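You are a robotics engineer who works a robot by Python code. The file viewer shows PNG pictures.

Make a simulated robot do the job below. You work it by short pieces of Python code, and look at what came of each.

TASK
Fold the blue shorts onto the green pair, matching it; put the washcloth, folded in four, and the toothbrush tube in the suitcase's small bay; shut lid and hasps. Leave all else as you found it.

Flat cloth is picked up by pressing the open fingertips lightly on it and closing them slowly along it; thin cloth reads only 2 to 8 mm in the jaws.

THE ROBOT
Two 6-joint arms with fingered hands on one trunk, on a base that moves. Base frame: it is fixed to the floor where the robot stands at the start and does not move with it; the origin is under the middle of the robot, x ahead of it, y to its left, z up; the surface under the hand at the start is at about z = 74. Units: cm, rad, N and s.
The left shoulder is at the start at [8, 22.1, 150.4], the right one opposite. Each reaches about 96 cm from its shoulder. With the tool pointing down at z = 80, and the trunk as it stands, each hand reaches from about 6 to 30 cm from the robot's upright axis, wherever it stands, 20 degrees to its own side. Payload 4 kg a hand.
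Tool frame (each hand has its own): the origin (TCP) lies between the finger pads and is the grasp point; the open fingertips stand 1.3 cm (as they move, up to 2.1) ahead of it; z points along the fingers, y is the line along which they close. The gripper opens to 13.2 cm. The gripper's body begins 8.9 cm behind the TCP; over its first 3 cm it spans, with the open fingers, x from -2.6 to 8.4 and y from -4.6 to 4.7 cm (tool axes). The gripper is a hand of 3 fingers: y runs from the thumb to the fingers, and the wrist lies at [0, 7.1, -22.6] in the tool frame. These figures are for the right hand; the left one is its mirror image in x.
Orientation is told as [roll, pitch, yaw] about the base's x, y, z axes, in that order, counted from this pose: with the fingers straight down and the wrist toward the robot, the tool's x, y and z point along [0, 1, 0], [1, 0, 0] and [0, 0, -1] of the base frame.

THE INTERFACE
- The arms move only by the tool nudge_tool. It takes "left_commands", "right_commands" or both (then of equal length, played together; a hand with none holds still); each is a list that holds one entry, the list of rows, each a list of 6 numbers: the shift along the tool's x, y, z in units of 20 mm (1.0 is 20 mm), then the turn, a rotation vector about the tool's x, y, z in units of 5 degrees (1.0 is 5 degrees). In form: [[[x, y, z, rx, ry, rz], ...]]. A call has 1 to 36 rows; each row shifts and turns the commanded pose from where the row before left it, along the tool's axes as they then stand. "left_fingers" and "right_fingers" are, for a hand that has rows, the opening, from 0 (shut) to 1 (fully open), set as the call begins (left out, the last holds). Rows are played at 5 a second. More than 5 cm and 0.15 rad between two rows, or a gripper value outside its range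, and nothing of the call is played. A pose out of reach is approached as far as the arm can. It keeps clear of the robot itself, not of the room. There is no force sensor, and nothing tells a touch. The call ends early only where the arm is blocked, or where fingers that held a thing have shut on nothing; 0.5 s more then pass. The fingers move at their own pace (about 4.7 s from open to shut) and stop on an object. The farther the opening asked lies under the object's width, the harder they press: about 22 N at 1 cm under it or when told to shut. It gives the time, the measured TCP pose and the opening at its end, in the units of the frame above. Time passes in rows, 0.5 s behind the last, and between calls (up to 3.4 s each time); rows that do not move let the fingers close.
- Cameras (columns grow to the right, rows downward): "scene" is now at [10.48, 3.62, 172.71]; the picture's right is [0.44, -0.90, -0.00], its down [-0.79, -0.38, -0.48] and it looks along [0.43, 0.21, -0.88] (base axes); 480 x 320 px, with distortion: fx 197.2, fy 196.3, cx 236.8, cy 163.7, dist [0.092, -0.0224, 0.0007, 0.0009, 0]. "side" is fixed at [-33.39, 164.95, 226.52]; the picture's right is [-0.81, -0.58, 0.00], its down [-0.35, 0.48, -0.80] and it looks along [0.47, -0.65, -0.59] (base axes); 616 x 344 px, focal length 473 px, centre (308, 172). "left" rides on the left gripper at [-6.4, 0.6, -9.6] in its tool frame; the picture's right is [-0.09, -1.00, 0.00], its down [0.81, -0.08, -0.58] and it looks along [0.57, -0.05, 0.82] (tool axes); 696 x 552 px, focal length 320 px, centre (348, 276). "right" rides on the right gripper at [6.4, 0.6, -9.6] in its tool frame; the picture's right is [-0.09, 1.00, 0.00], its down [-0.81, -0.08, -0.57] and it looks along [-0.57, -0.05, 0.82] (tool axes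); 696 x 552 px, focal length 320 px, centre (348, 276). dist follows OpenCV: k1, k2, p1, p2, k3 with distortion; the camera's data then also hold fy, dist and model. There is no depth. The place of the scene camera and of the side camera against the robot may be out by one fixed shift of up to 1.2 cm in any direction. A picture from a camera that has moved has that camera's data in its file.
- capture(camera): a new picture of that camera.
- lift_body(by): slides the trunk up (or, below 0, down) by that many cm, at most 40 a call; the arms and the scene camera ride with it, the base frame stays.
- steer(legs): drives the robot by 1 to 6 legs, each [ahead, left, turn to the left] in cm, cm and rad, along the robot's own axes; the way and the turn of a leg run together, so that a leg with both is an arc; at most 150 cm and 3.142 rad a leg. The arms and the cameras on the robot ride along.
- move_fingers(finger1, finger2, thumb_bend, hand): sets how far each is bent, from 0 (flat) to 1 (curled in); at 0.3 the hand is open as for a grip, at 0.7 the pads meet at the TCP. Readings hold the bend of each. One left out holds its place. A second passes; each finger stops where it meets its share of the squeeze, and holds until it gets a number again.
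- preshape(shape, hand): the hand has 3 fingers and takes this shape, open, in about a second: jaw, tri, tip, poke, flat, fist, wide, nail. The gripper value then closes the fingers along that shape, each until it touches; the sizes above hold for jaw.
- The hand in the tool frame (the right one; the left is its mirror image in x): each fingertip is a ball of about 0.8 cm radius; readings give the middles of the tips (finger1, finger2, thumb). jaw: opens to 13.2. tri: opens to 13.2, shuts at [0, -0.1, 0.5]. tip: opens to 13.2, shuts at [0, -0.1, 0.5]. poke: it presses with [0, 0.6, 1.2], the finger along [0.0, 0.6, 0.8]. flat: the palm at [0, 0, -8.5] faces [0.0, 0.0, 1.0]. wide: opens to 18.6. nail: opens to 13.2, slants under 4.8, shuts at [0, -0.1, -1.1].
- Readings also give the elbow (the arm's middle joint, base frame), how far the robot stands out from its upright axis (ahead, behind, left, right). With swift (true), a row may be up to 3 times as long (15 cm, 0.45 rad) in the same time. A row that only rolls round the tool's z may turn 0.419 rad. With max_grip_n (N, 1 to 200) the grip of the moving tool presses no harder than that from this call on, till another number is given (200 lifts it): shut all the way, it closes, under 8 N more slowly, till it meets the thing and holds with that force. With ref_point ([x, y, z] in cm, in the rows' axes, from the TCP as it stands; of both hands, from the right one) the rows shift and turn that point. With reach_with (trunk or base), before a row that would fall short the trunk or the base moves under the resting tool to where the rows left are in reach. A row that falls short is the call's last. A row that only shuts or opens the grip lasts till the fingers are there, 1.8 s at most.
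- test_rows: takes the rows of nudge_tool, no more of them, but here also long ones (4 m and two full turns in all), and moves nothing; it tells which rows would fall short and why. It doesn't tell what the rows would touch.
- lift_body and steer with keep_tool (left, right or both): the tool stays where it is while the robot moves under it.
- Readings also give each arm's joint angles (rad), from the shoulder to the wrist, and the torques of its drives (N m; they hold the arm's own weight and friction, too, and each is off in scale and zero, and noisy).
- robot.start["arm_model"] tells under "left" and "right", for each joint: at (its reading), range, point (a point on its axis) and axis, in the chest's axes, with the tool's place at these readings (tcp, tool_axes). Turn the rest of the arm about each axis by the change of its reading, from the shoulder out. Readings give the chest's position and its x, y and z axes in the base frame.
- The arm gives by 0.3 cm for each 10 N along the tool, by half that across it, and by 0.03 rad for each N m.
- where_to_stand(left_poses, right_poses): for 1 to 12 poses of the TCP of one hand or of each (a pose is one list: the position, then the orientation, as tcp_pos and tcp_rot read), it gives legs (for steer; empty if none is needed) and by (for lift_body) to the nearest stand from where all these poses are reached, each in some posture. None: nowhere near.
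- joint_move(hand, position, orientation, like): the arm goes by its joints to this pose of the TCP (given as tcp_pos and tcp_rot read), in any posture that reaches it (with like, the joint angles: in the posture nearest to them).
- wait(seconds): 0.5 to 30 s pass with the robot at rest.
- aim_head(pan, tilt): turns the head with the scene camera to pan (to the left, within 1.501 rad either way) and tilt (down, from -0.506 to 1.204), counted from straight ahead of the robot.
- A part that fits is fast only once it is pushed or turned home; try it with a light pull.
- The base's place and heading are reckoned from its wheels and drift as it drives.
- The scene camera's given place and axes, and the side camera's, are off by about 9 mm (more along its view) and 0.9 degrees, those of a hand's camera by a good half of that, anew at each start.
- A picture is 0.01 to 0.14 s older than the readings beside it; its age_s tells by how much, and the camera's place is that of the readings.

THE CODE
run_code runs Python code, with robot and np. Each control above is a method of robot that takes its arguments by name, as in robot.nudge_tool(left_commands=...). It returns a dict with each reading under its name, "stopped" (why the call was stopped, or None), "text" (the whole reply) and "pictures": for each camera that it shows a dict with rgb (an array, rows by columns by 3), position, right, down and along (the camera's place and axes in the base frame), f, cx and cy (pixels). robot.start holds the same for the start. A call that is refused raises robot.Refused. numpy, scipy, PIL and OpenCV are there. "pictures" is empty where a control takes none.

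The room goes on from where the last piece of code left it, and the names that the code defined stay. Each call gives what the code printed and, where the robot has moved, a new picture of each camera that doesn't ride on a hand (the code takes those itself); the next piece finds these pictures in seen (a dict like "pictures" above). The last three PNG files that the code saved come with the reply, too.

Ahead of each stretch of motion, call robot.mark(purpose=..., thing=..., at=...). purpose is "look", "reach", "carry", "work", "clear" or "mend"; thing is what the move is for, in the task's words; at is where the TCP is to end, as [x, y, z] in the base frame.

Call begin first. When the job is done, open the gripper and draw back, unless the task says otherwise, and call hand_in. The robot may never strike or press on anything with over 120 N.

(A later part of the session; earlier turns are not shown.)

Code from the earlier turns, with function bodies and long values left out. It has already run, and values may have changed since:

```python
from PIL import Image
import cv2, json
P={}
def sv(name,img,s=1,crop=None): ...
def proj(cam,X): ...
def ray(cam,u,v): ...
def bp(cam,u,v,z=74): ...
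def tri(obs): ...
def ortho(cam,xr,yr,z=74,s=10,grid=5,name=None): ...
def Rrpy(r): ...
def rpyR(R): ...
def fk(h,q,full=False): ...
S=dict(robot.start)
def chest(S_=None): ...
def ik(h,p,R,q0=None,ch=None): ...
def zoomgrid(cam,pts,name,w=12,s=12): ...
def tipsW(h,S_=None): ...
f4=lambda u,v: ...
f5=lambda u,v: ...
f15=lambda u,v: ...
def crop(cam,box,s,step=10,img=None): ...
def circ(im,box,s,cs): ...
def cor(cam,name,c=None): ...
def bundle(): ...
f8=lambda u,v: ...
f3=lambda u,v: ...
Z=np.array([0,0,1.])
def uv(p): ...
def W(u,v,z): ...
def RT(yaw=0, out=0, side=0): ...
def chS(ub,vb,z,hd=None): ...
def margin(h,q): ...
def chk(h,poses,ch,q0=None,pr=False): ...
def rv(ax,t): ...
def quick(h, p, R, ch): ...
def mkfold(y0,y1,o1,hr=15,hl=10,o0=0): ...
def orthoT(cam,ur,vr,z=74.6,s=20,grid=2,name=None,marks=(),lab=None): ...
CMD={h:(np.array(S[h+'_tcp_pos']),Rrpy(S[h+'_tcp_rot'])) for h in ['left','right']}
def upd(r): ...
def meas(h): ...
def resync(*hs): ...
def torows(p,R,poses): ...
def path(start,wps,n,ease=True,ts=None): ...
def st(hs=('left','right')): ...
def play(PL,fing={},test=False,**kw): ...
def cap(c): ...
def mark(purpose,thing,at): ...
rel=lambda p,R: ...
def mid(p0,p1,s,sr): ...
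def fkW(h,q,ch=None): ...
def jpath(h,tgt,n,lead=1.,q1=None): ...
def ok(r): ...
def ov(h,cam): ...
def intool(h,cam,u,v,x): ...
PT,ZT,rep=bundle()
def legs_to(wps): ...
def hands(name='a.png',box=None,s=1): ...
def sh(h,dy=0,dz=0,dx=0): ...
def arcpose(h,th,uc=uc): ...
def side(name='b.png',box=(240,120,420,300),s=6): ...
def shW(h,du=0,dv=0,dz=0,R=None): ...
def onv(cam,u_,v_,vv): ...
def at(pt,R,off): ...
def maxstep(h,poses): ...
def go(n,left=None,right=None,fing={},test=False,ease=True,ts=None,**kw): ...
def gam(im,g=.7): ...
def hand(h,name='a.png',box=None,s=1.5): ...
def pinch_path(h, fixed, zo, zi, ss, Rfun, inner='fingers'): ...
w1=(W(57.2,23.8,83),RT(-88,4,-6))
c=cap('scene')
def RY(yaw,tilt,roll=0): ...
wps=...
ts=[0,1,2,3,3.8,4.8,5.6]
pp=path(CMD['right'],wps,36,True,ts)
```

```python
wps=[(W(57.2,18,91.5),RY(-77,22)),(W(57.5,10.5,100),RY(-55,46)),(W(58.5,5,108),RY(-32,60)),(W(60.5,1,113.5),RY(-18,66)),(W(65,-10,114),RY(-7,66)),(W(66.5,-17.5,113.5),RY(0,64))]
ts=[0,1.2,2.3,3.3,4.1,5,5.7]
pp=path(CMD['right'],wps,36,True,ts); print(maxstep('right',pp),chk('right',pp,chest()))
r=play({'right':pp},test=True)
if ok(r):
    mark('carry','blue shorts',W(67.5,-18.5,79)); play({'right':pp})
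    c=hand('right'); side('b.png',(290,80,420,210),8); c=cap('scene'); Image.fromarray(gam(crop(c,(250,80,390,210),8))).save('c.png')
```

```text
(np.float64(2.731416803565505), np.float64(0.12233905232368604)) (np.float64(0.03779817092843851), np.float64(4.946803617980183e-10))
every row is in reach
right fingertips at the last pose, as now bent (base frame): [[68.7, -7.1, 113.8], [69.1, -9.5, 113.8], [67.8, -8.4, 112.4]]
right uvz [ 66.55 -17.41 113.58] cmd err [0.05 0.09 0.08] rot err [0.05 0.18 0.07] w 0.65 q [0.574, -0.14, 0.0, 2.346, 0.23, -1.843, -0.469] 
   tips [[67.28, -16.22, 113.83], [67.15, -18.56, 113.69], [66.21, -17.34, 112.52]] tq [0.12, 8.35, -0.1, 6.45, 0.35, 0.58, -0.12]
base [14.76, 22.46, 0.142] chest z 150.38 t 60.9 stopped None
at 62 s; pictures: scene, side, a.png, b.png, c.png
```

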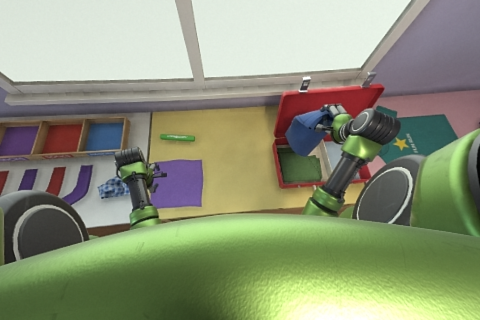

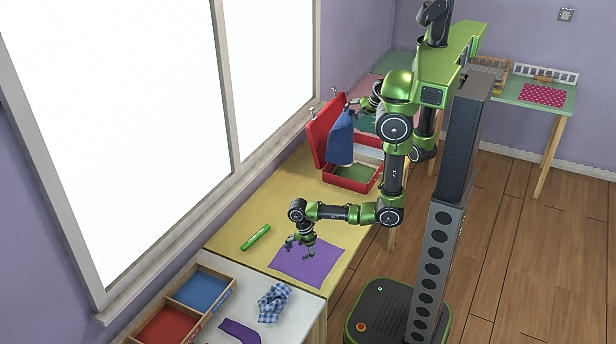

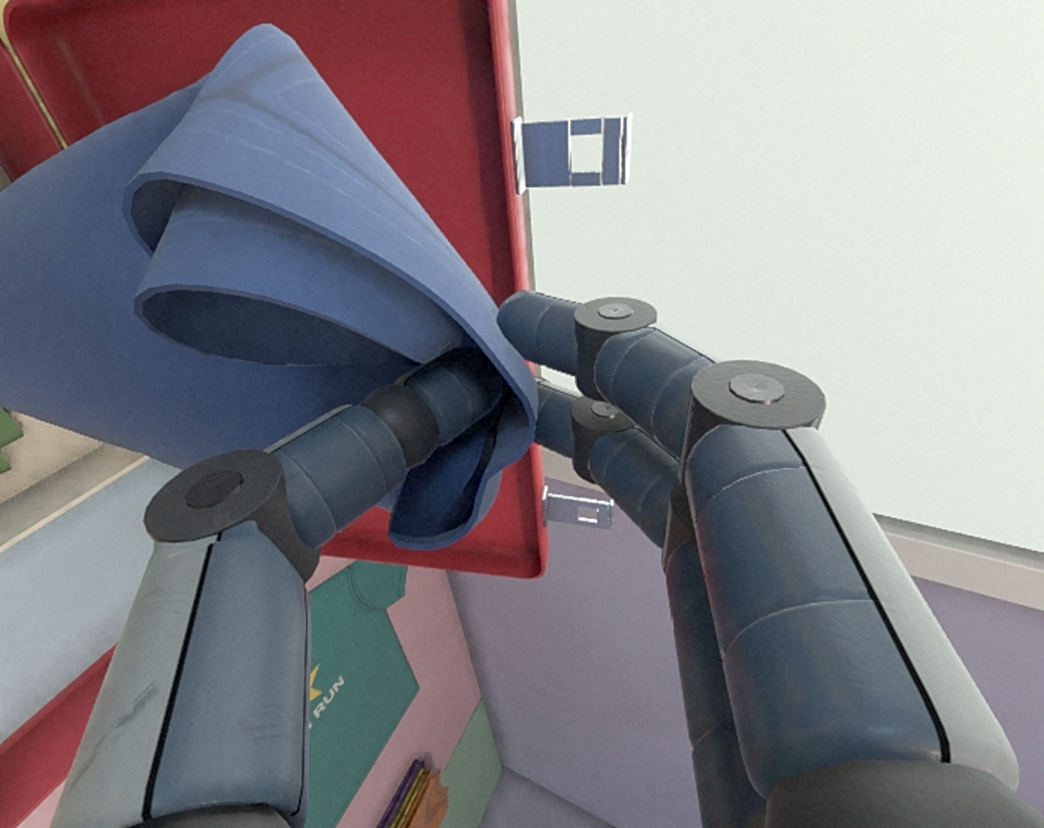

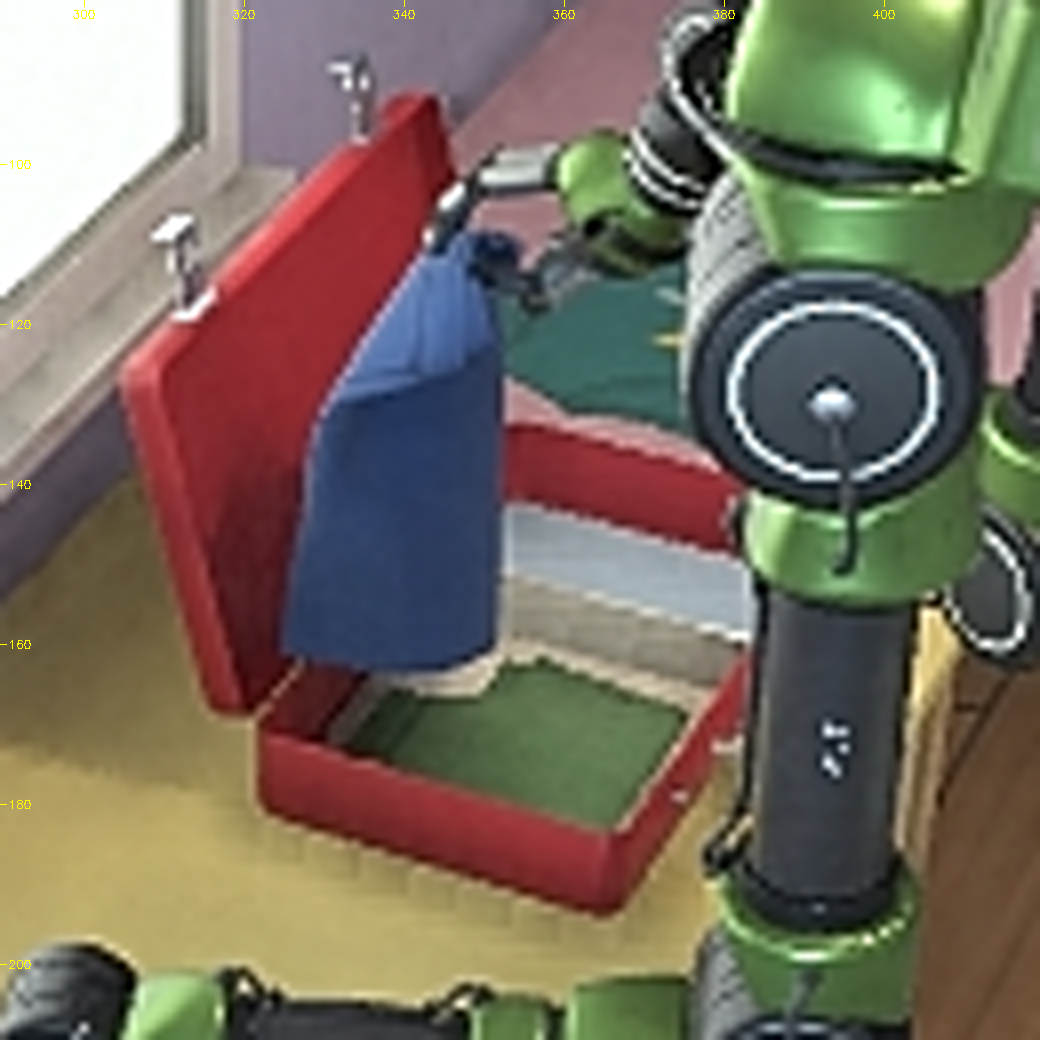

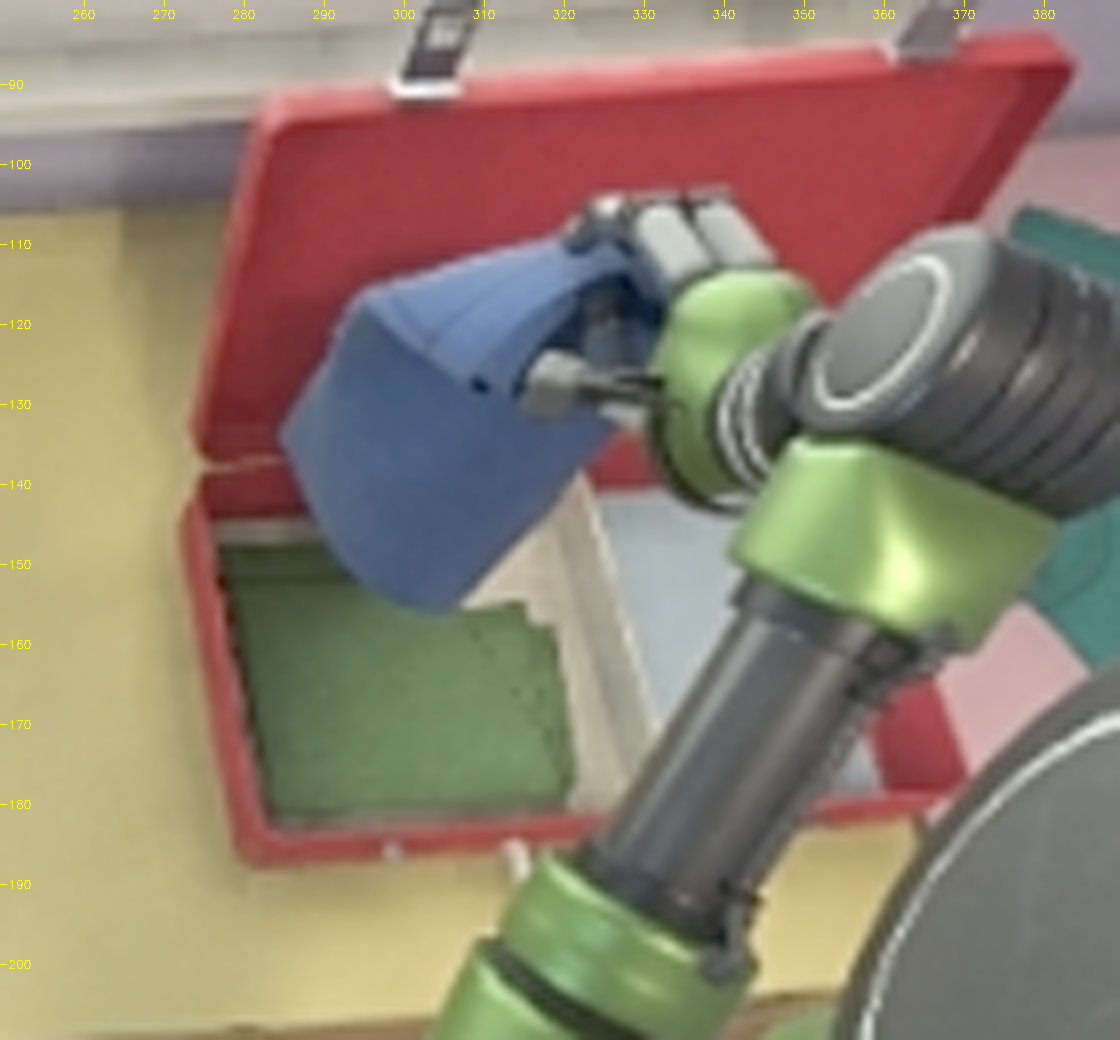

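```python
cs=cap('scene'); Ps=P['scene']; cd=cap('side')
dr=W(.25,0,0)
ref={'wFR':PT['wFR'],'wNR':PT['wNR'],'wNL':PT['wNL'],'wFL':PT['wFL'],'tNL':PT['tNL'],'tFL':PT['tFL'],'gNL':W(52.2,-9.6,75.6),'gHem1':PT['gHem1'],'studL':W(48.05,-14.9,79.2),'gFL':W(71.4,-9.0,75.4)}
zoomgrid(cs,[proj(cs,p+dr) for p in ref.values()],'a.png',w=10,s=14)
```

```text
at 65 s; pictures: a.png
```

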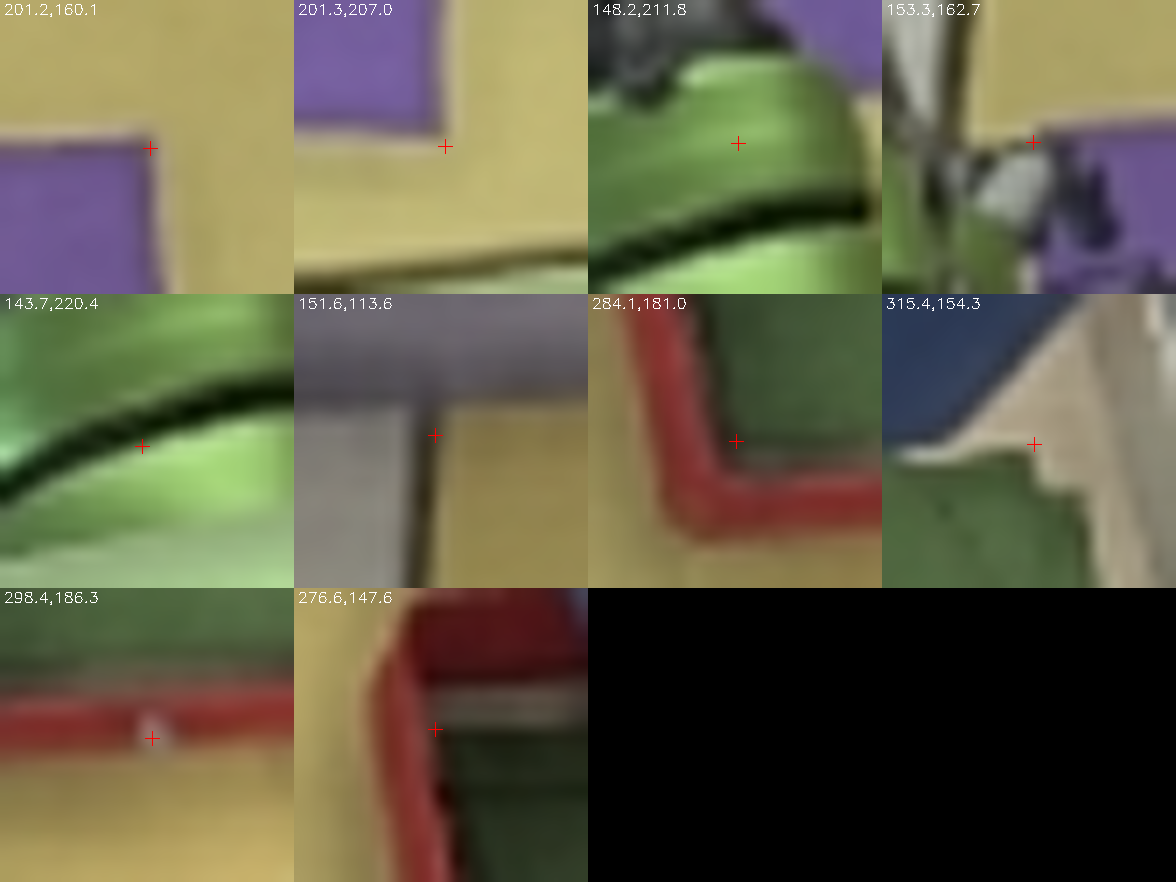

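```python
for n,o in {'inner hem':[(cs,284.5,134),(cd,324.5,161)],'spine kink':[(cs,294,117),(cd,329.5,131)],'waist spine':[(cs,309.5,127.5),(cd,350,124)]}.items():
    X,e=tri(o); print(n,uv(X),e)
for z in [82,83,84]:
    print(z,'scene',[np.round(uv(bp(cs,*p,z))[:2],1).tolist() for p in [(284.5,134),(288,143),(293,151),(298,155),(304,156),(308,154)]])
    print(z,'side',[np.round(uv(bp(cd,*p,z))[:2],1).tolist() for p in [(324.5,161),(332,162.5),(340,163.5),(346,163),(351.5,160.5)]])
cr=cap('right')
Image.fromarray(gam(crop(cd,(312,100,372,185),13),.55)).save('a.png'); Image.fromarray(gam(crop(cs,(272,100,342,170),15),.55)).save('b.png')
```

```text
inner hem [ 75.22 -12.07  83.08] [array([0. , 0.5]), array([-0.4, -0.3])]
spine kink [ 71.82 -10.29 103.34] [array([0. , 0.3]), array([-0.2, -0.2])]
waist spine [ 62.62 -12.66 108.85] [array([0.1, 1.6]), array([-0.9, -0.7])]
82 scene [[76.1, -12.5], [70.7, -13.3], [66.0, -15.0], [63.6, -17.0], [62.8, -19.9], [63.7, -22.1]]
82 side [[75.6, -13.3], [71.5, -13.9], [67.4, -14.9], [64.8, -16.7], [63.2, -20.1]]
83 scene [[75.5, -12.1], [70.2, -13.0], [65.6, -14.6], [63.2, -16.6], [62.4, -19.5], [63.3, -21.6]]
83 side [[75.0, -12.0], [70.9, -12.6], [66.9, -13.7], [64.3, -15.5], [62.7, -18.8]]
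84 scene [[75.0, -11.8], [69.7, -12.6], [65.1, -14.2], [62.8, -16.2], [62.0, -19.0], [62.9, -21.2]]
84 side [[74.4, -10.8], [70.4, -11.3], [66.4, -12.4], [63.8, -14.2], [62.1, -17.5]]
at 65 s; pictures: a.png, b.png
```

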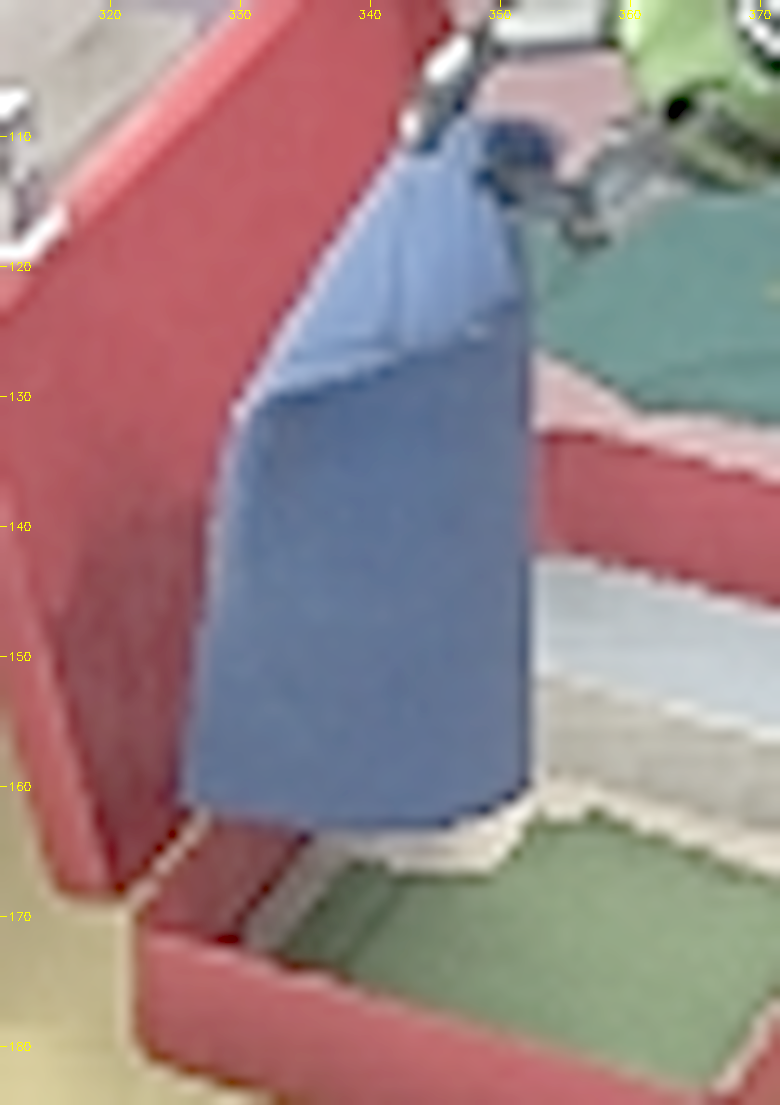

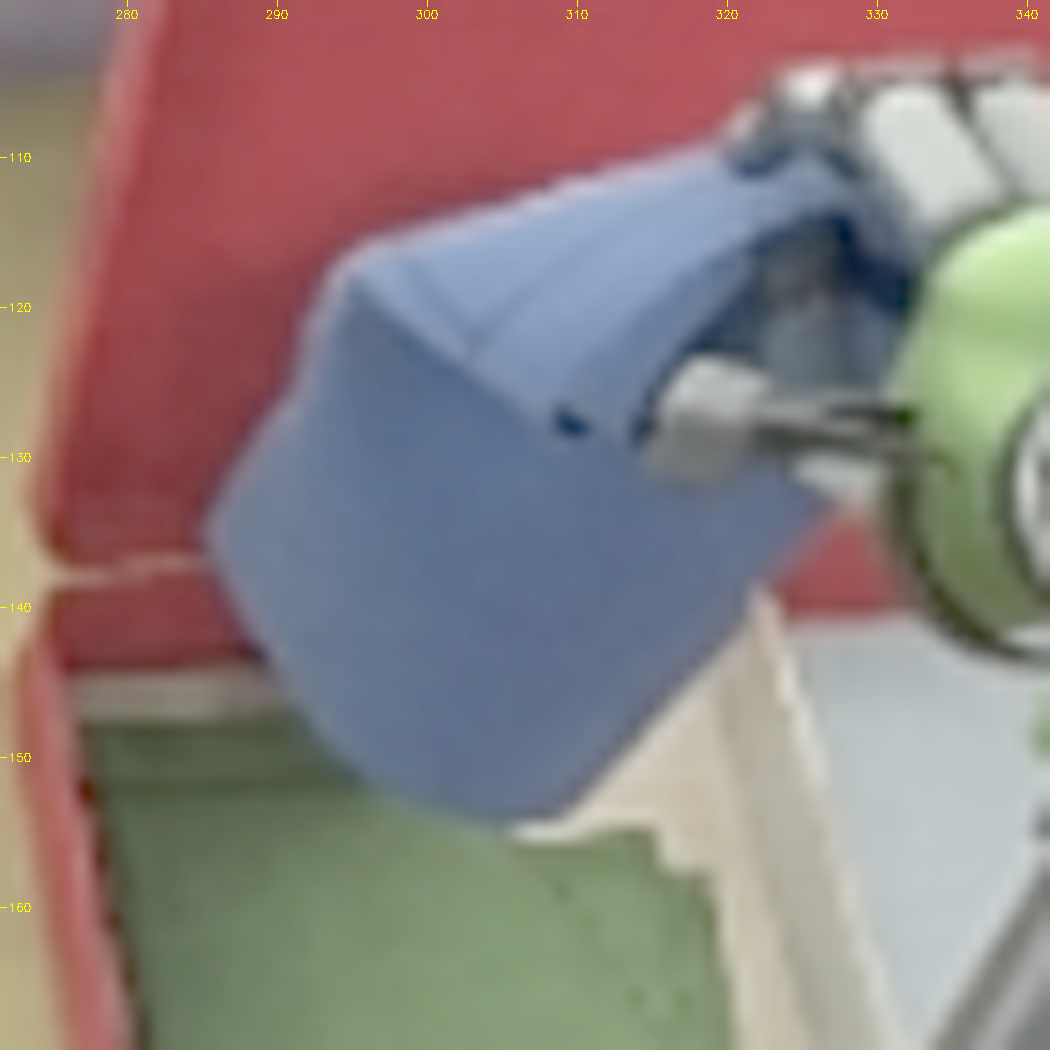

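```python
c0,C_=chest()
for dz in [0,8]:
  for p in [(65,-18,110),(62,-18,103),(53,-18,94)]:
    for yw in [0,20,40,60]:
        print(dz,p,yw,[round(float(quick('right',W(*p),RY(yw,t),(c0+Z*dz,C_))['bend']),2) for t in [0,15,30,45,60]])
print(S['trunk travel left (down, up)'])
```

```text
0 (65, -18, 110) 0 [2.65, 2.51, 2.31, 2.04, 1.71]
0 (65, -18, 110) 20 [2.51, 2.42, 2.27, 2.06, 1.82]
0 (65, -18, 110) 40 [2.34, 2.29, 2.2, 2.07, 1.93]
0 (65, -18, 110) 60 [2.15, 2.15, 2.12, 2.07, 2.01]
0 (62, -18, 103) 0 [2.51, 2.34, 2.12, 1.82, 1.49]
0 (62, -18, 103) 20 [2.38, 2.25, 2.07, 1.85, 1.63]
0 (62, -18, 103) 40 [2.21, 2.12, 2.01, 1.88, 1.76]
0 (62, -18, 103) 60 [2.02, 1.98, 1.94, 1.89, 1.86]
0 (53, -18, 94) 0 [2.29, 2.09, 1.82, 1.52, 1.24]
0 (53, -18, 94) 20 [2.17, 1.99, 1.78, 1.58, 1.44]
0 (53, -18, 94) 40 [2.0, 1.86, 1.73, 1.63, 1.58]
0 (53, -18, 94) 60 [1.8, 1.72, 1.67, 1.67, 1.69]
8 (65, -18, 110) 0 [2.46, 2.3, 2.08, 1.79, 1.46]
8 (65, -18, 110) 20 [2.34, 2.21, 2.03, 1.82, 1.59]
8 (65, -18, 110) 40 [2.18, 2.09, 1.97, 1.84, 1.71]
8 (65, -18, 110) 60 [1.99, 1.95, 1.9, 1.85, 1.8]
8 (62, -18, 103) 0 [2.3, 2.12, 1.88, 1.58, 1.26]
8 (62, -18, 103) 20 [2.19, 2.03, 1.84, 1.61, 1.41]
8 (62, -18, 103) 40 [2.04, 1.91, 1.78, 1.65, 1.54]
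8 (62, -18, 103) 60 [1.85, 1.78, 1.71, 1.67, 1.64]
8 (53, -18, 94) 0 [2.07, 1.86, 1.59, 1.29, 1.04]
8 (53, -18, 94) 20 [1.97, 1.77, 1.55, 1.35, 1.22]
8 (53, -18, 94) 40 [1.81, 1.65, 1.5, 1.4, 1.37]
8 (53, -18, 94) 60 [1.62, 1.51, 1.44, 1.43, 1.46]
[-75.6, 8.4]
at 65 s; pictures: none, as the robot has not moved
```

```python
wps=[(W(64,-18.5,112),RY(18,64)),(W(64,-18.7,108.2),RY(25,59)),(W(68,-18.7,107.3),RY(24,57)),(W(72.5,-18.7,107.3),RY(20,56))]
pp=path(CMD['right'],wps,22,True,[0,1,2,3,4]); print(maxstep('right',pp),chk('right',pp,chest()))
r=play({'right':pp},test=True)
def views():
    global cs,cd,cr
    cs=cap('scene'); cd=cap('side'); cr=cap('right')
    Image.fromarray(gam(crop(cd,(305,95,405,200),10),.6)).save('b.png'); Image.fromarray(gam(crop(cs,(262,92,372,198),10),.6)).save('c.png')
    Image.fromarray(gam(cv2.resize(cr['rgb'],None,fx=1.5,fy=1.5,interpolation=cv2.INTER_CUBIC))).save('a.png')
if ok(r):
    mark('carry','blue shorts',W(67.5,-18.5,79)); play({'right':pp}); views()
```

```text
(np.float64(1.397276983278548), np.float64(0.0667424997314636)) (np.float64(0.07840368623175653), np.float64(1.7983851089029422e-09))
every row is in reach
right fingertips at the last pose, as now bent (base frame): [[74.4, -7.4, 107.5], [75.5, -9.5, 107.4], [73.9, -9.0, 106.4]]
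right uvz [ 72.51 -18.65 107.32] cmd err [0.01 0.05 0.02] rot err [-0.12 -0.04  0.01] w 0.62 q [0.581, 0.094, 0.0, 1.958, 0.232, -1.871, -0.84] 
   tips [[72.82, -17.27, 107.47], [73.47, -19.55, 107.24], [71.92, -18.89, 106.21]] tq [-0.14, 13.15, -0.03, 6.71, 0.32, 0.49, -0.09]
base [14.76, 22.46, 0.142] chest z 150.38 t 69.9 stopped None
at 70 s; pictures: scene, side, b.png, c.png, a.png
```

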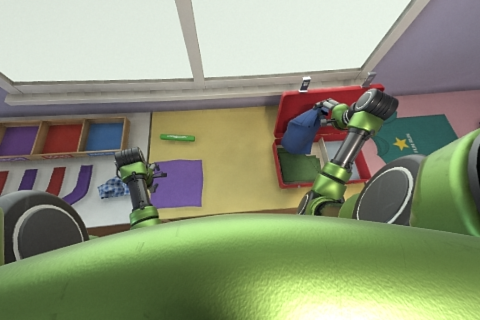

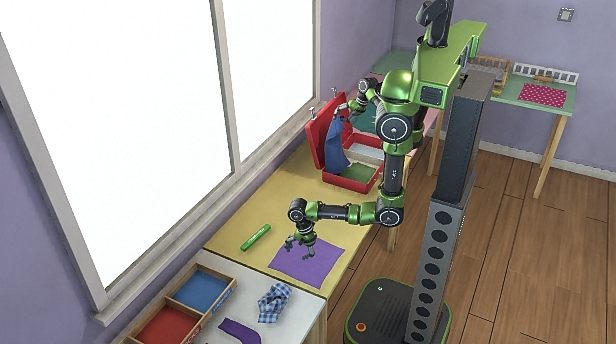

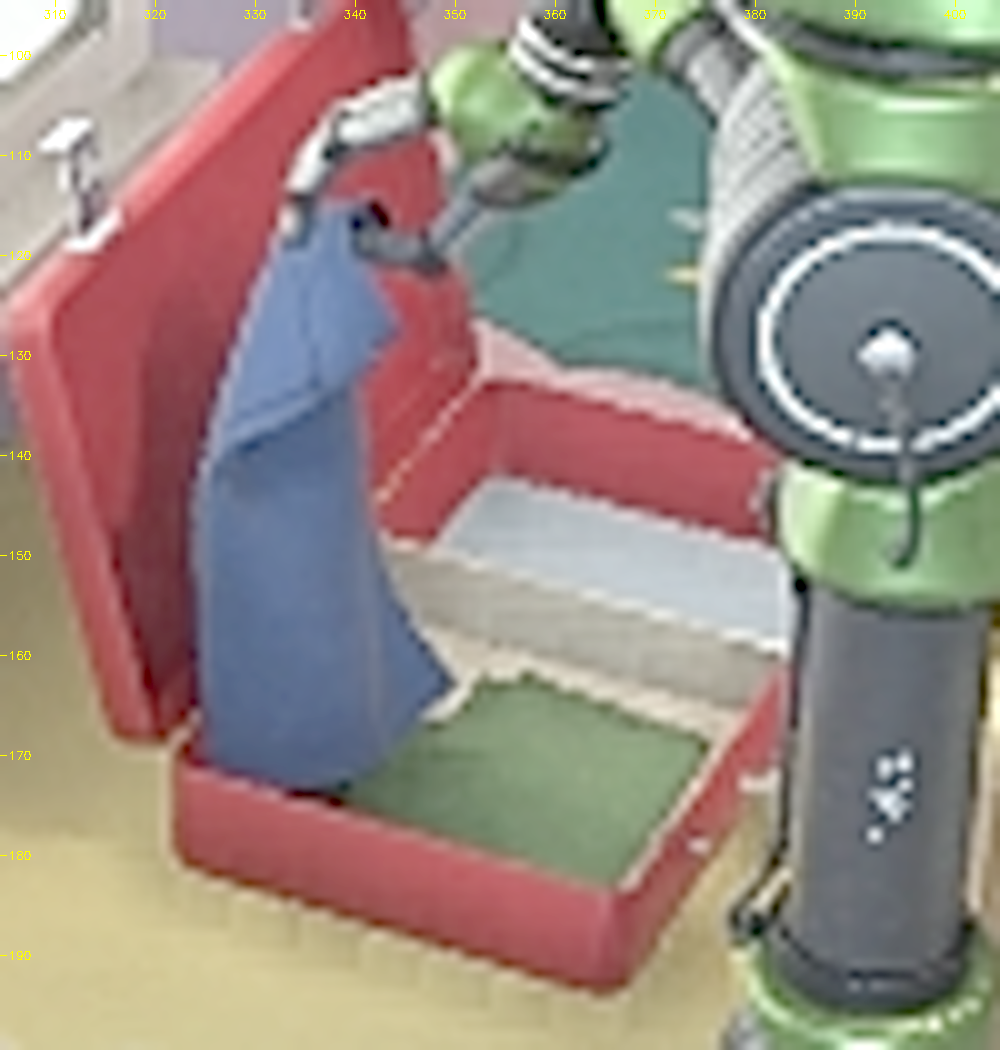

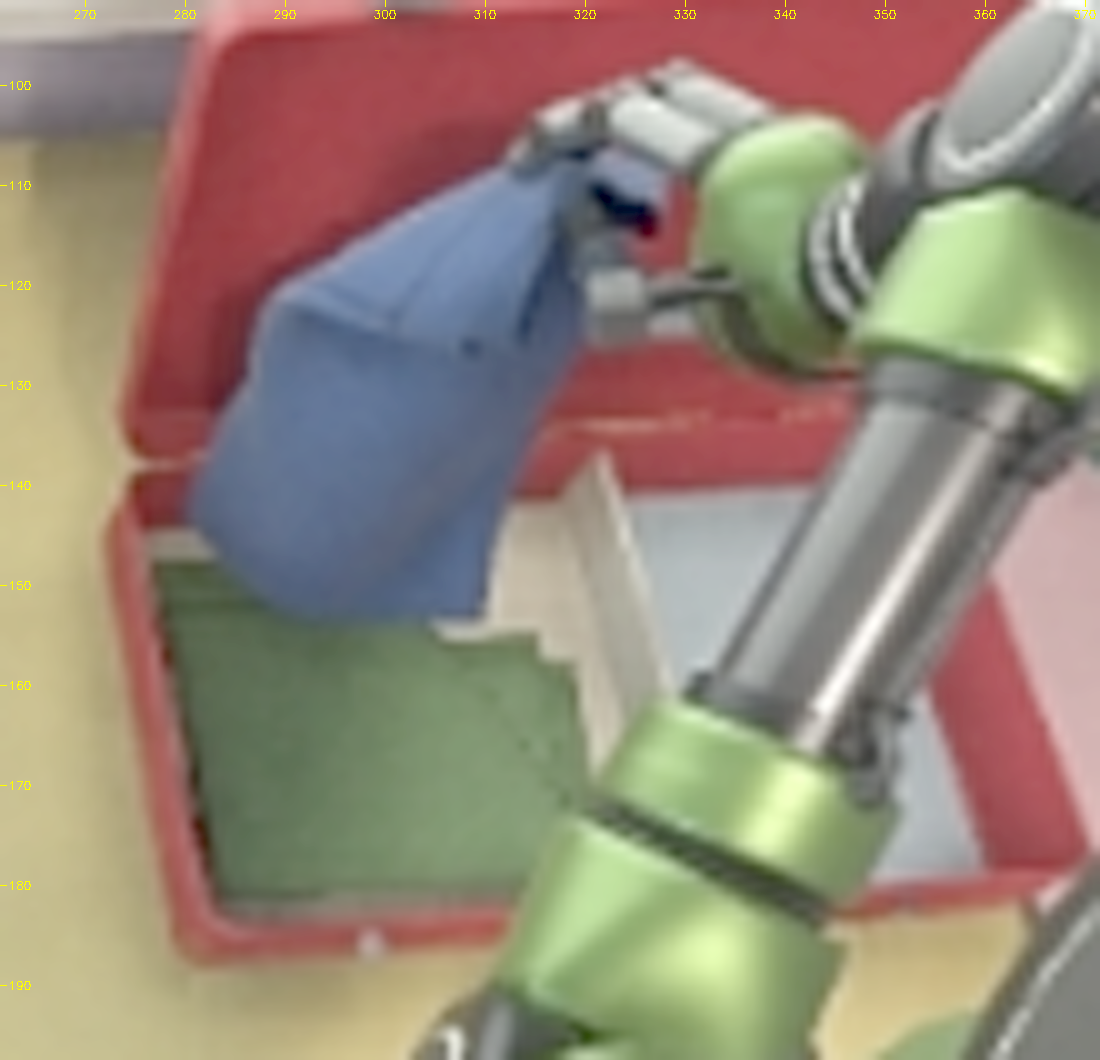

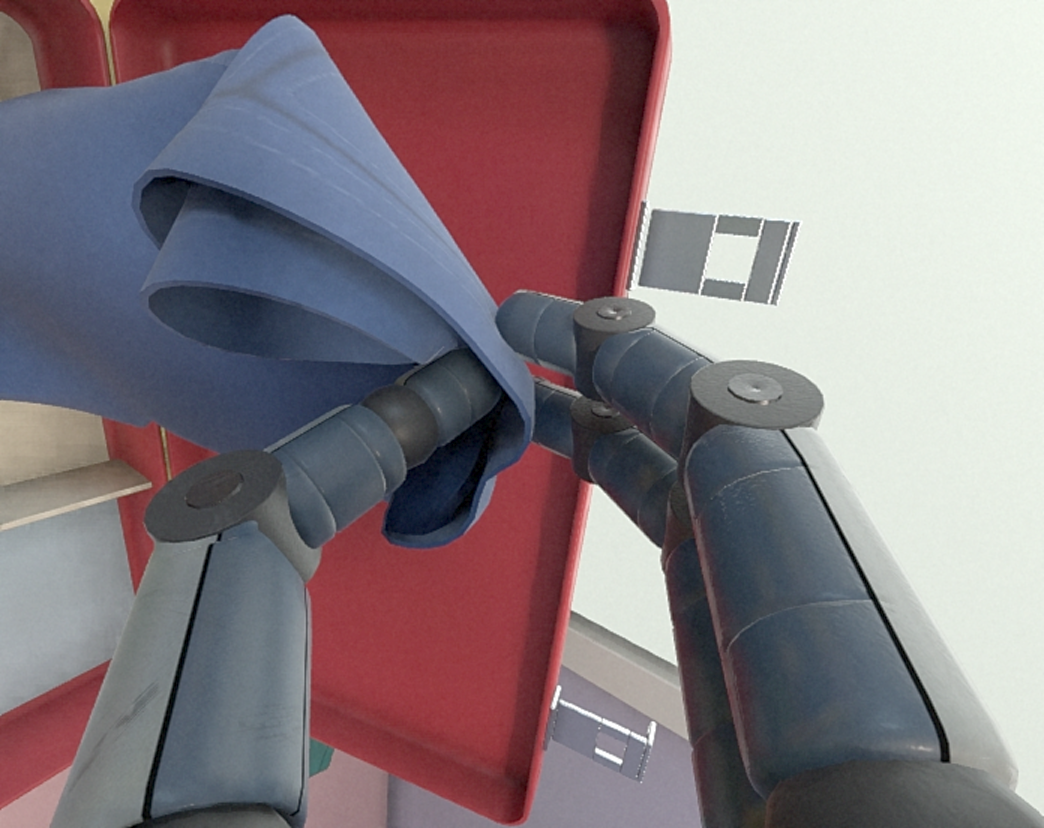

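```python
for p in [(280,143),(292,153.5),(309.5,153)]: print(uv(bp(cs,*p,76.3)))
wps=[(W(65.5,-18.8,106.3),RY(20,55)),(W(59,-18.8,103),RY(16,47)),(W(54,-18.8,98.5),RY(10,38))]
pp=path(CMD['right'],wps,16,True); print(maxstep('right',pp),chk('right',pp,chest()))
r=play({'right':pp},test=True)
if ok(r):
    mark('work','blue shorts',W(67.5,-18.5,79)); play({'right':pp}); views()
```

```text
[ 73.88 -11.04  76.3 ]
[ 67.09 -16.33  76.3 ]
[ 66.58 -25.59  76.3 ]
(np.float64(2.139581375596638), np.float64(0.0492249743002232)) (np.float64(0.0716675669605018), np.float64(8.528260952654095e-10))
every row is in reach
right fingertips at the last pose, as now bent (base frame): [[56.3, -10.0, 98.5], [56.9, -12.3, 98.4], [55.2, -11.6, 97.7]]
right uvz [ 53.97 -18.71  98.55] cmd err [-0.03  0.09  0.05] rot err [-0.26  0.23 -0.37] w 0.59 q [0.726, -0.274, 0.0, 2.175, -0.035, -1.922, -0.906] 
   tips [[54.38, -17.36, 98.38], [54.73, -19.73, 98.37], [53.03, -18.88, 97.7]] tq [0.18, 4.22, -0.04, 7.8, 0.01, 0.22, -0.11]
base [14.76, 22.46, 0.142] chest z 150.38 t 73.8 stopped None
at 74 s; pictures: scene, side, b.png, c.png, a.png
```

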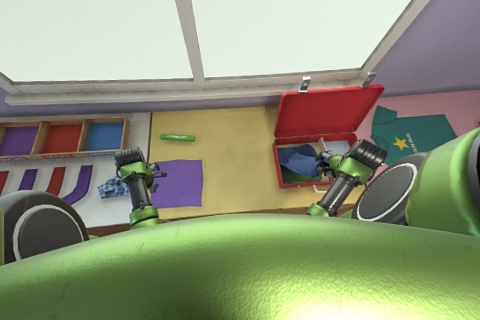

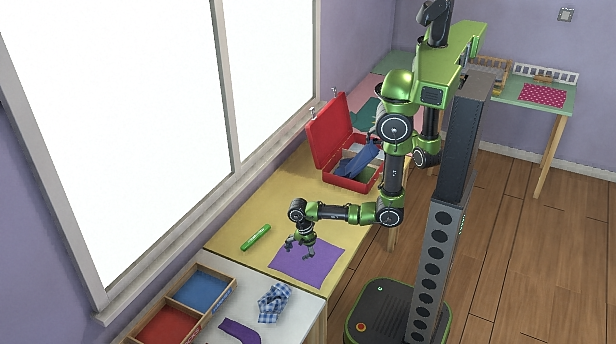

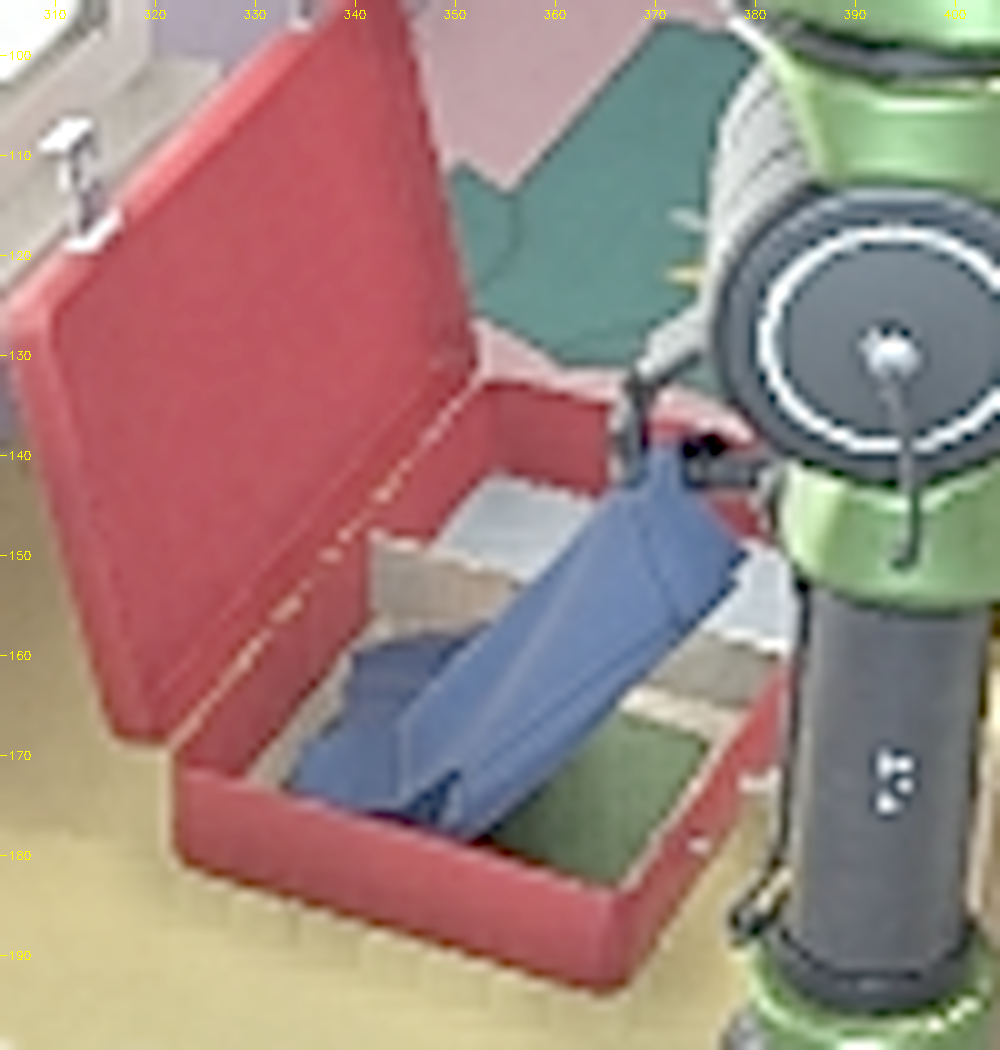

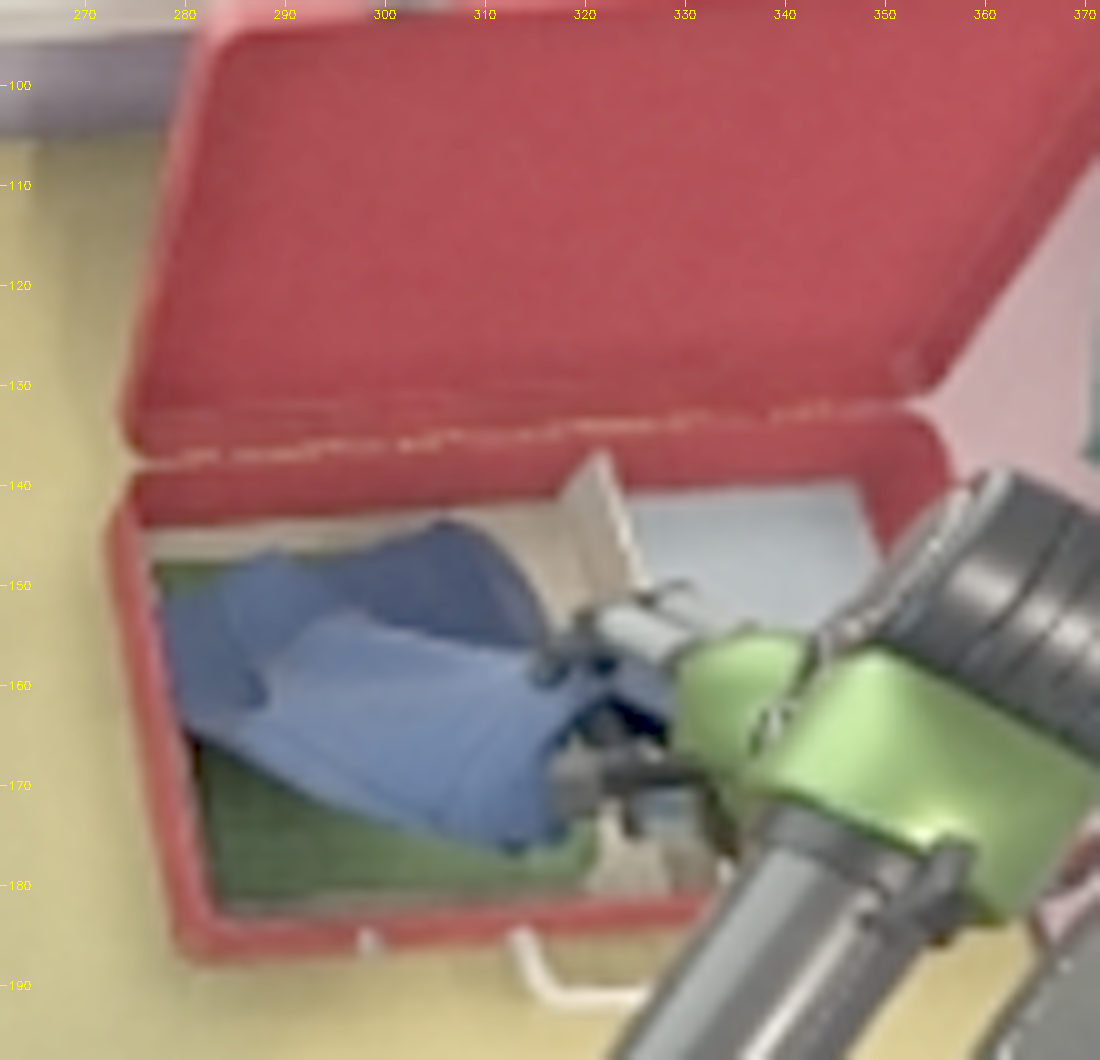

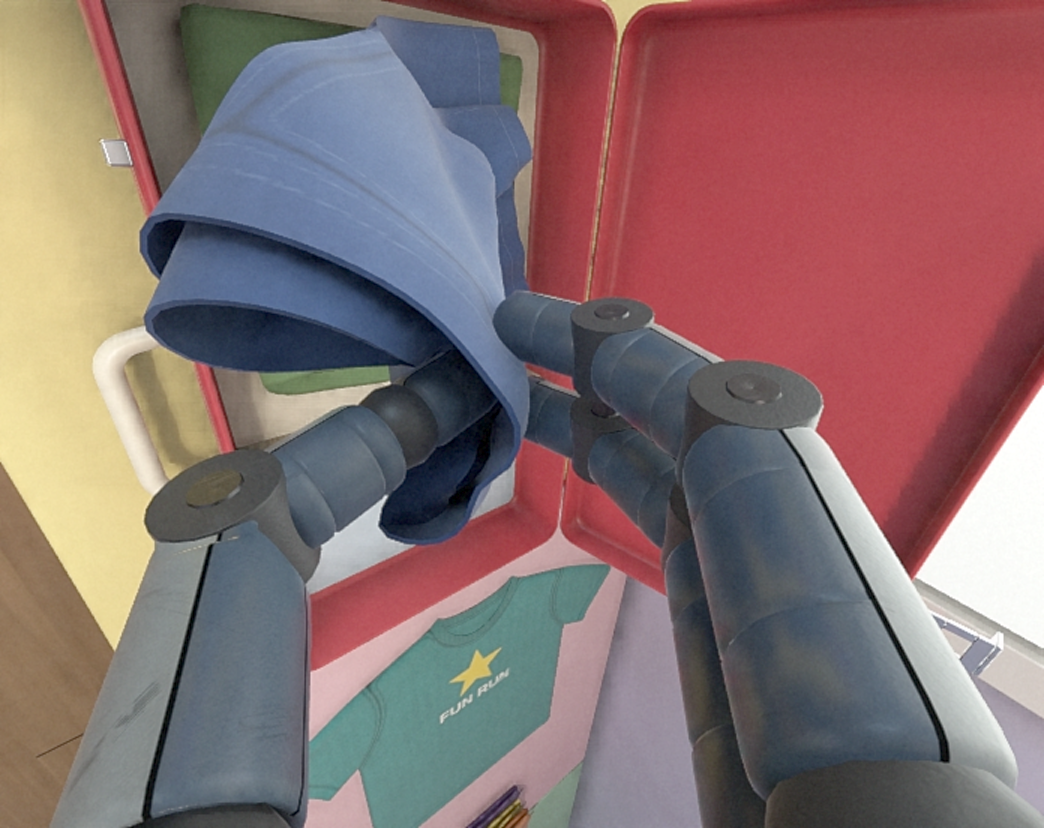

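```python
def bay(name='d.png',z=76.0):
    Image.fromarray(np.hstack([gam(orthoT(cs,(44,78),(-35,-4),z=z,s=22)),gam(orthoT(cr,(44,78),(-35,-4),z=z,s=22))])).save(name)
wps=[(W(50.5,-19,97.6),RY(7,36)),(W(47.5,-19.2,96.3),RY(4,33))]
pp=path(CMD['right'],wps,9,True); print(maxstep('right',pp),chk('right',pp,chest()))
r=play({'right':pp},test=True)
if ok(r):
    mark('work','blue shorts',wps[-1][0]); play({'right':pp}); views(); bay('c.png')
```

```text
(np.float64(1.2079285836505402), np.float64(0.02511636691825807)) (np.float64(0.08639347946132903), np.float64(2.3348151166003533e-10))
every row is in reach
right fingertips at the last pose, as now bent (base frame): [[50.0, -11.3, 96.2], [50.5, -13.6, 96.2], [48.7, -12.8, 95.6]]
right uvz [ 47.55 -19.1   96.43] cmd err [0.05 0.1  0.13] rot err [-0.09 -0.02 -0.07] w 0.59 q [0.841, -0.386, 0.0, 2.215, -0.103, -1.899, -0.939] 
   tips [[48.08, -17.8, 96.21], [48.19, -20.19, 96.2], [46.53, -19.18, 95.66]] tq [0.56, 1.95, -0.07, 7.48, -0.09, 0.12, -0.07]
base [14.76, 22.46, 0.142] chest z 150.38 t 76.0 stopped None
at 76 s; pictures: scene, side, b.png, a.png, c.png
```

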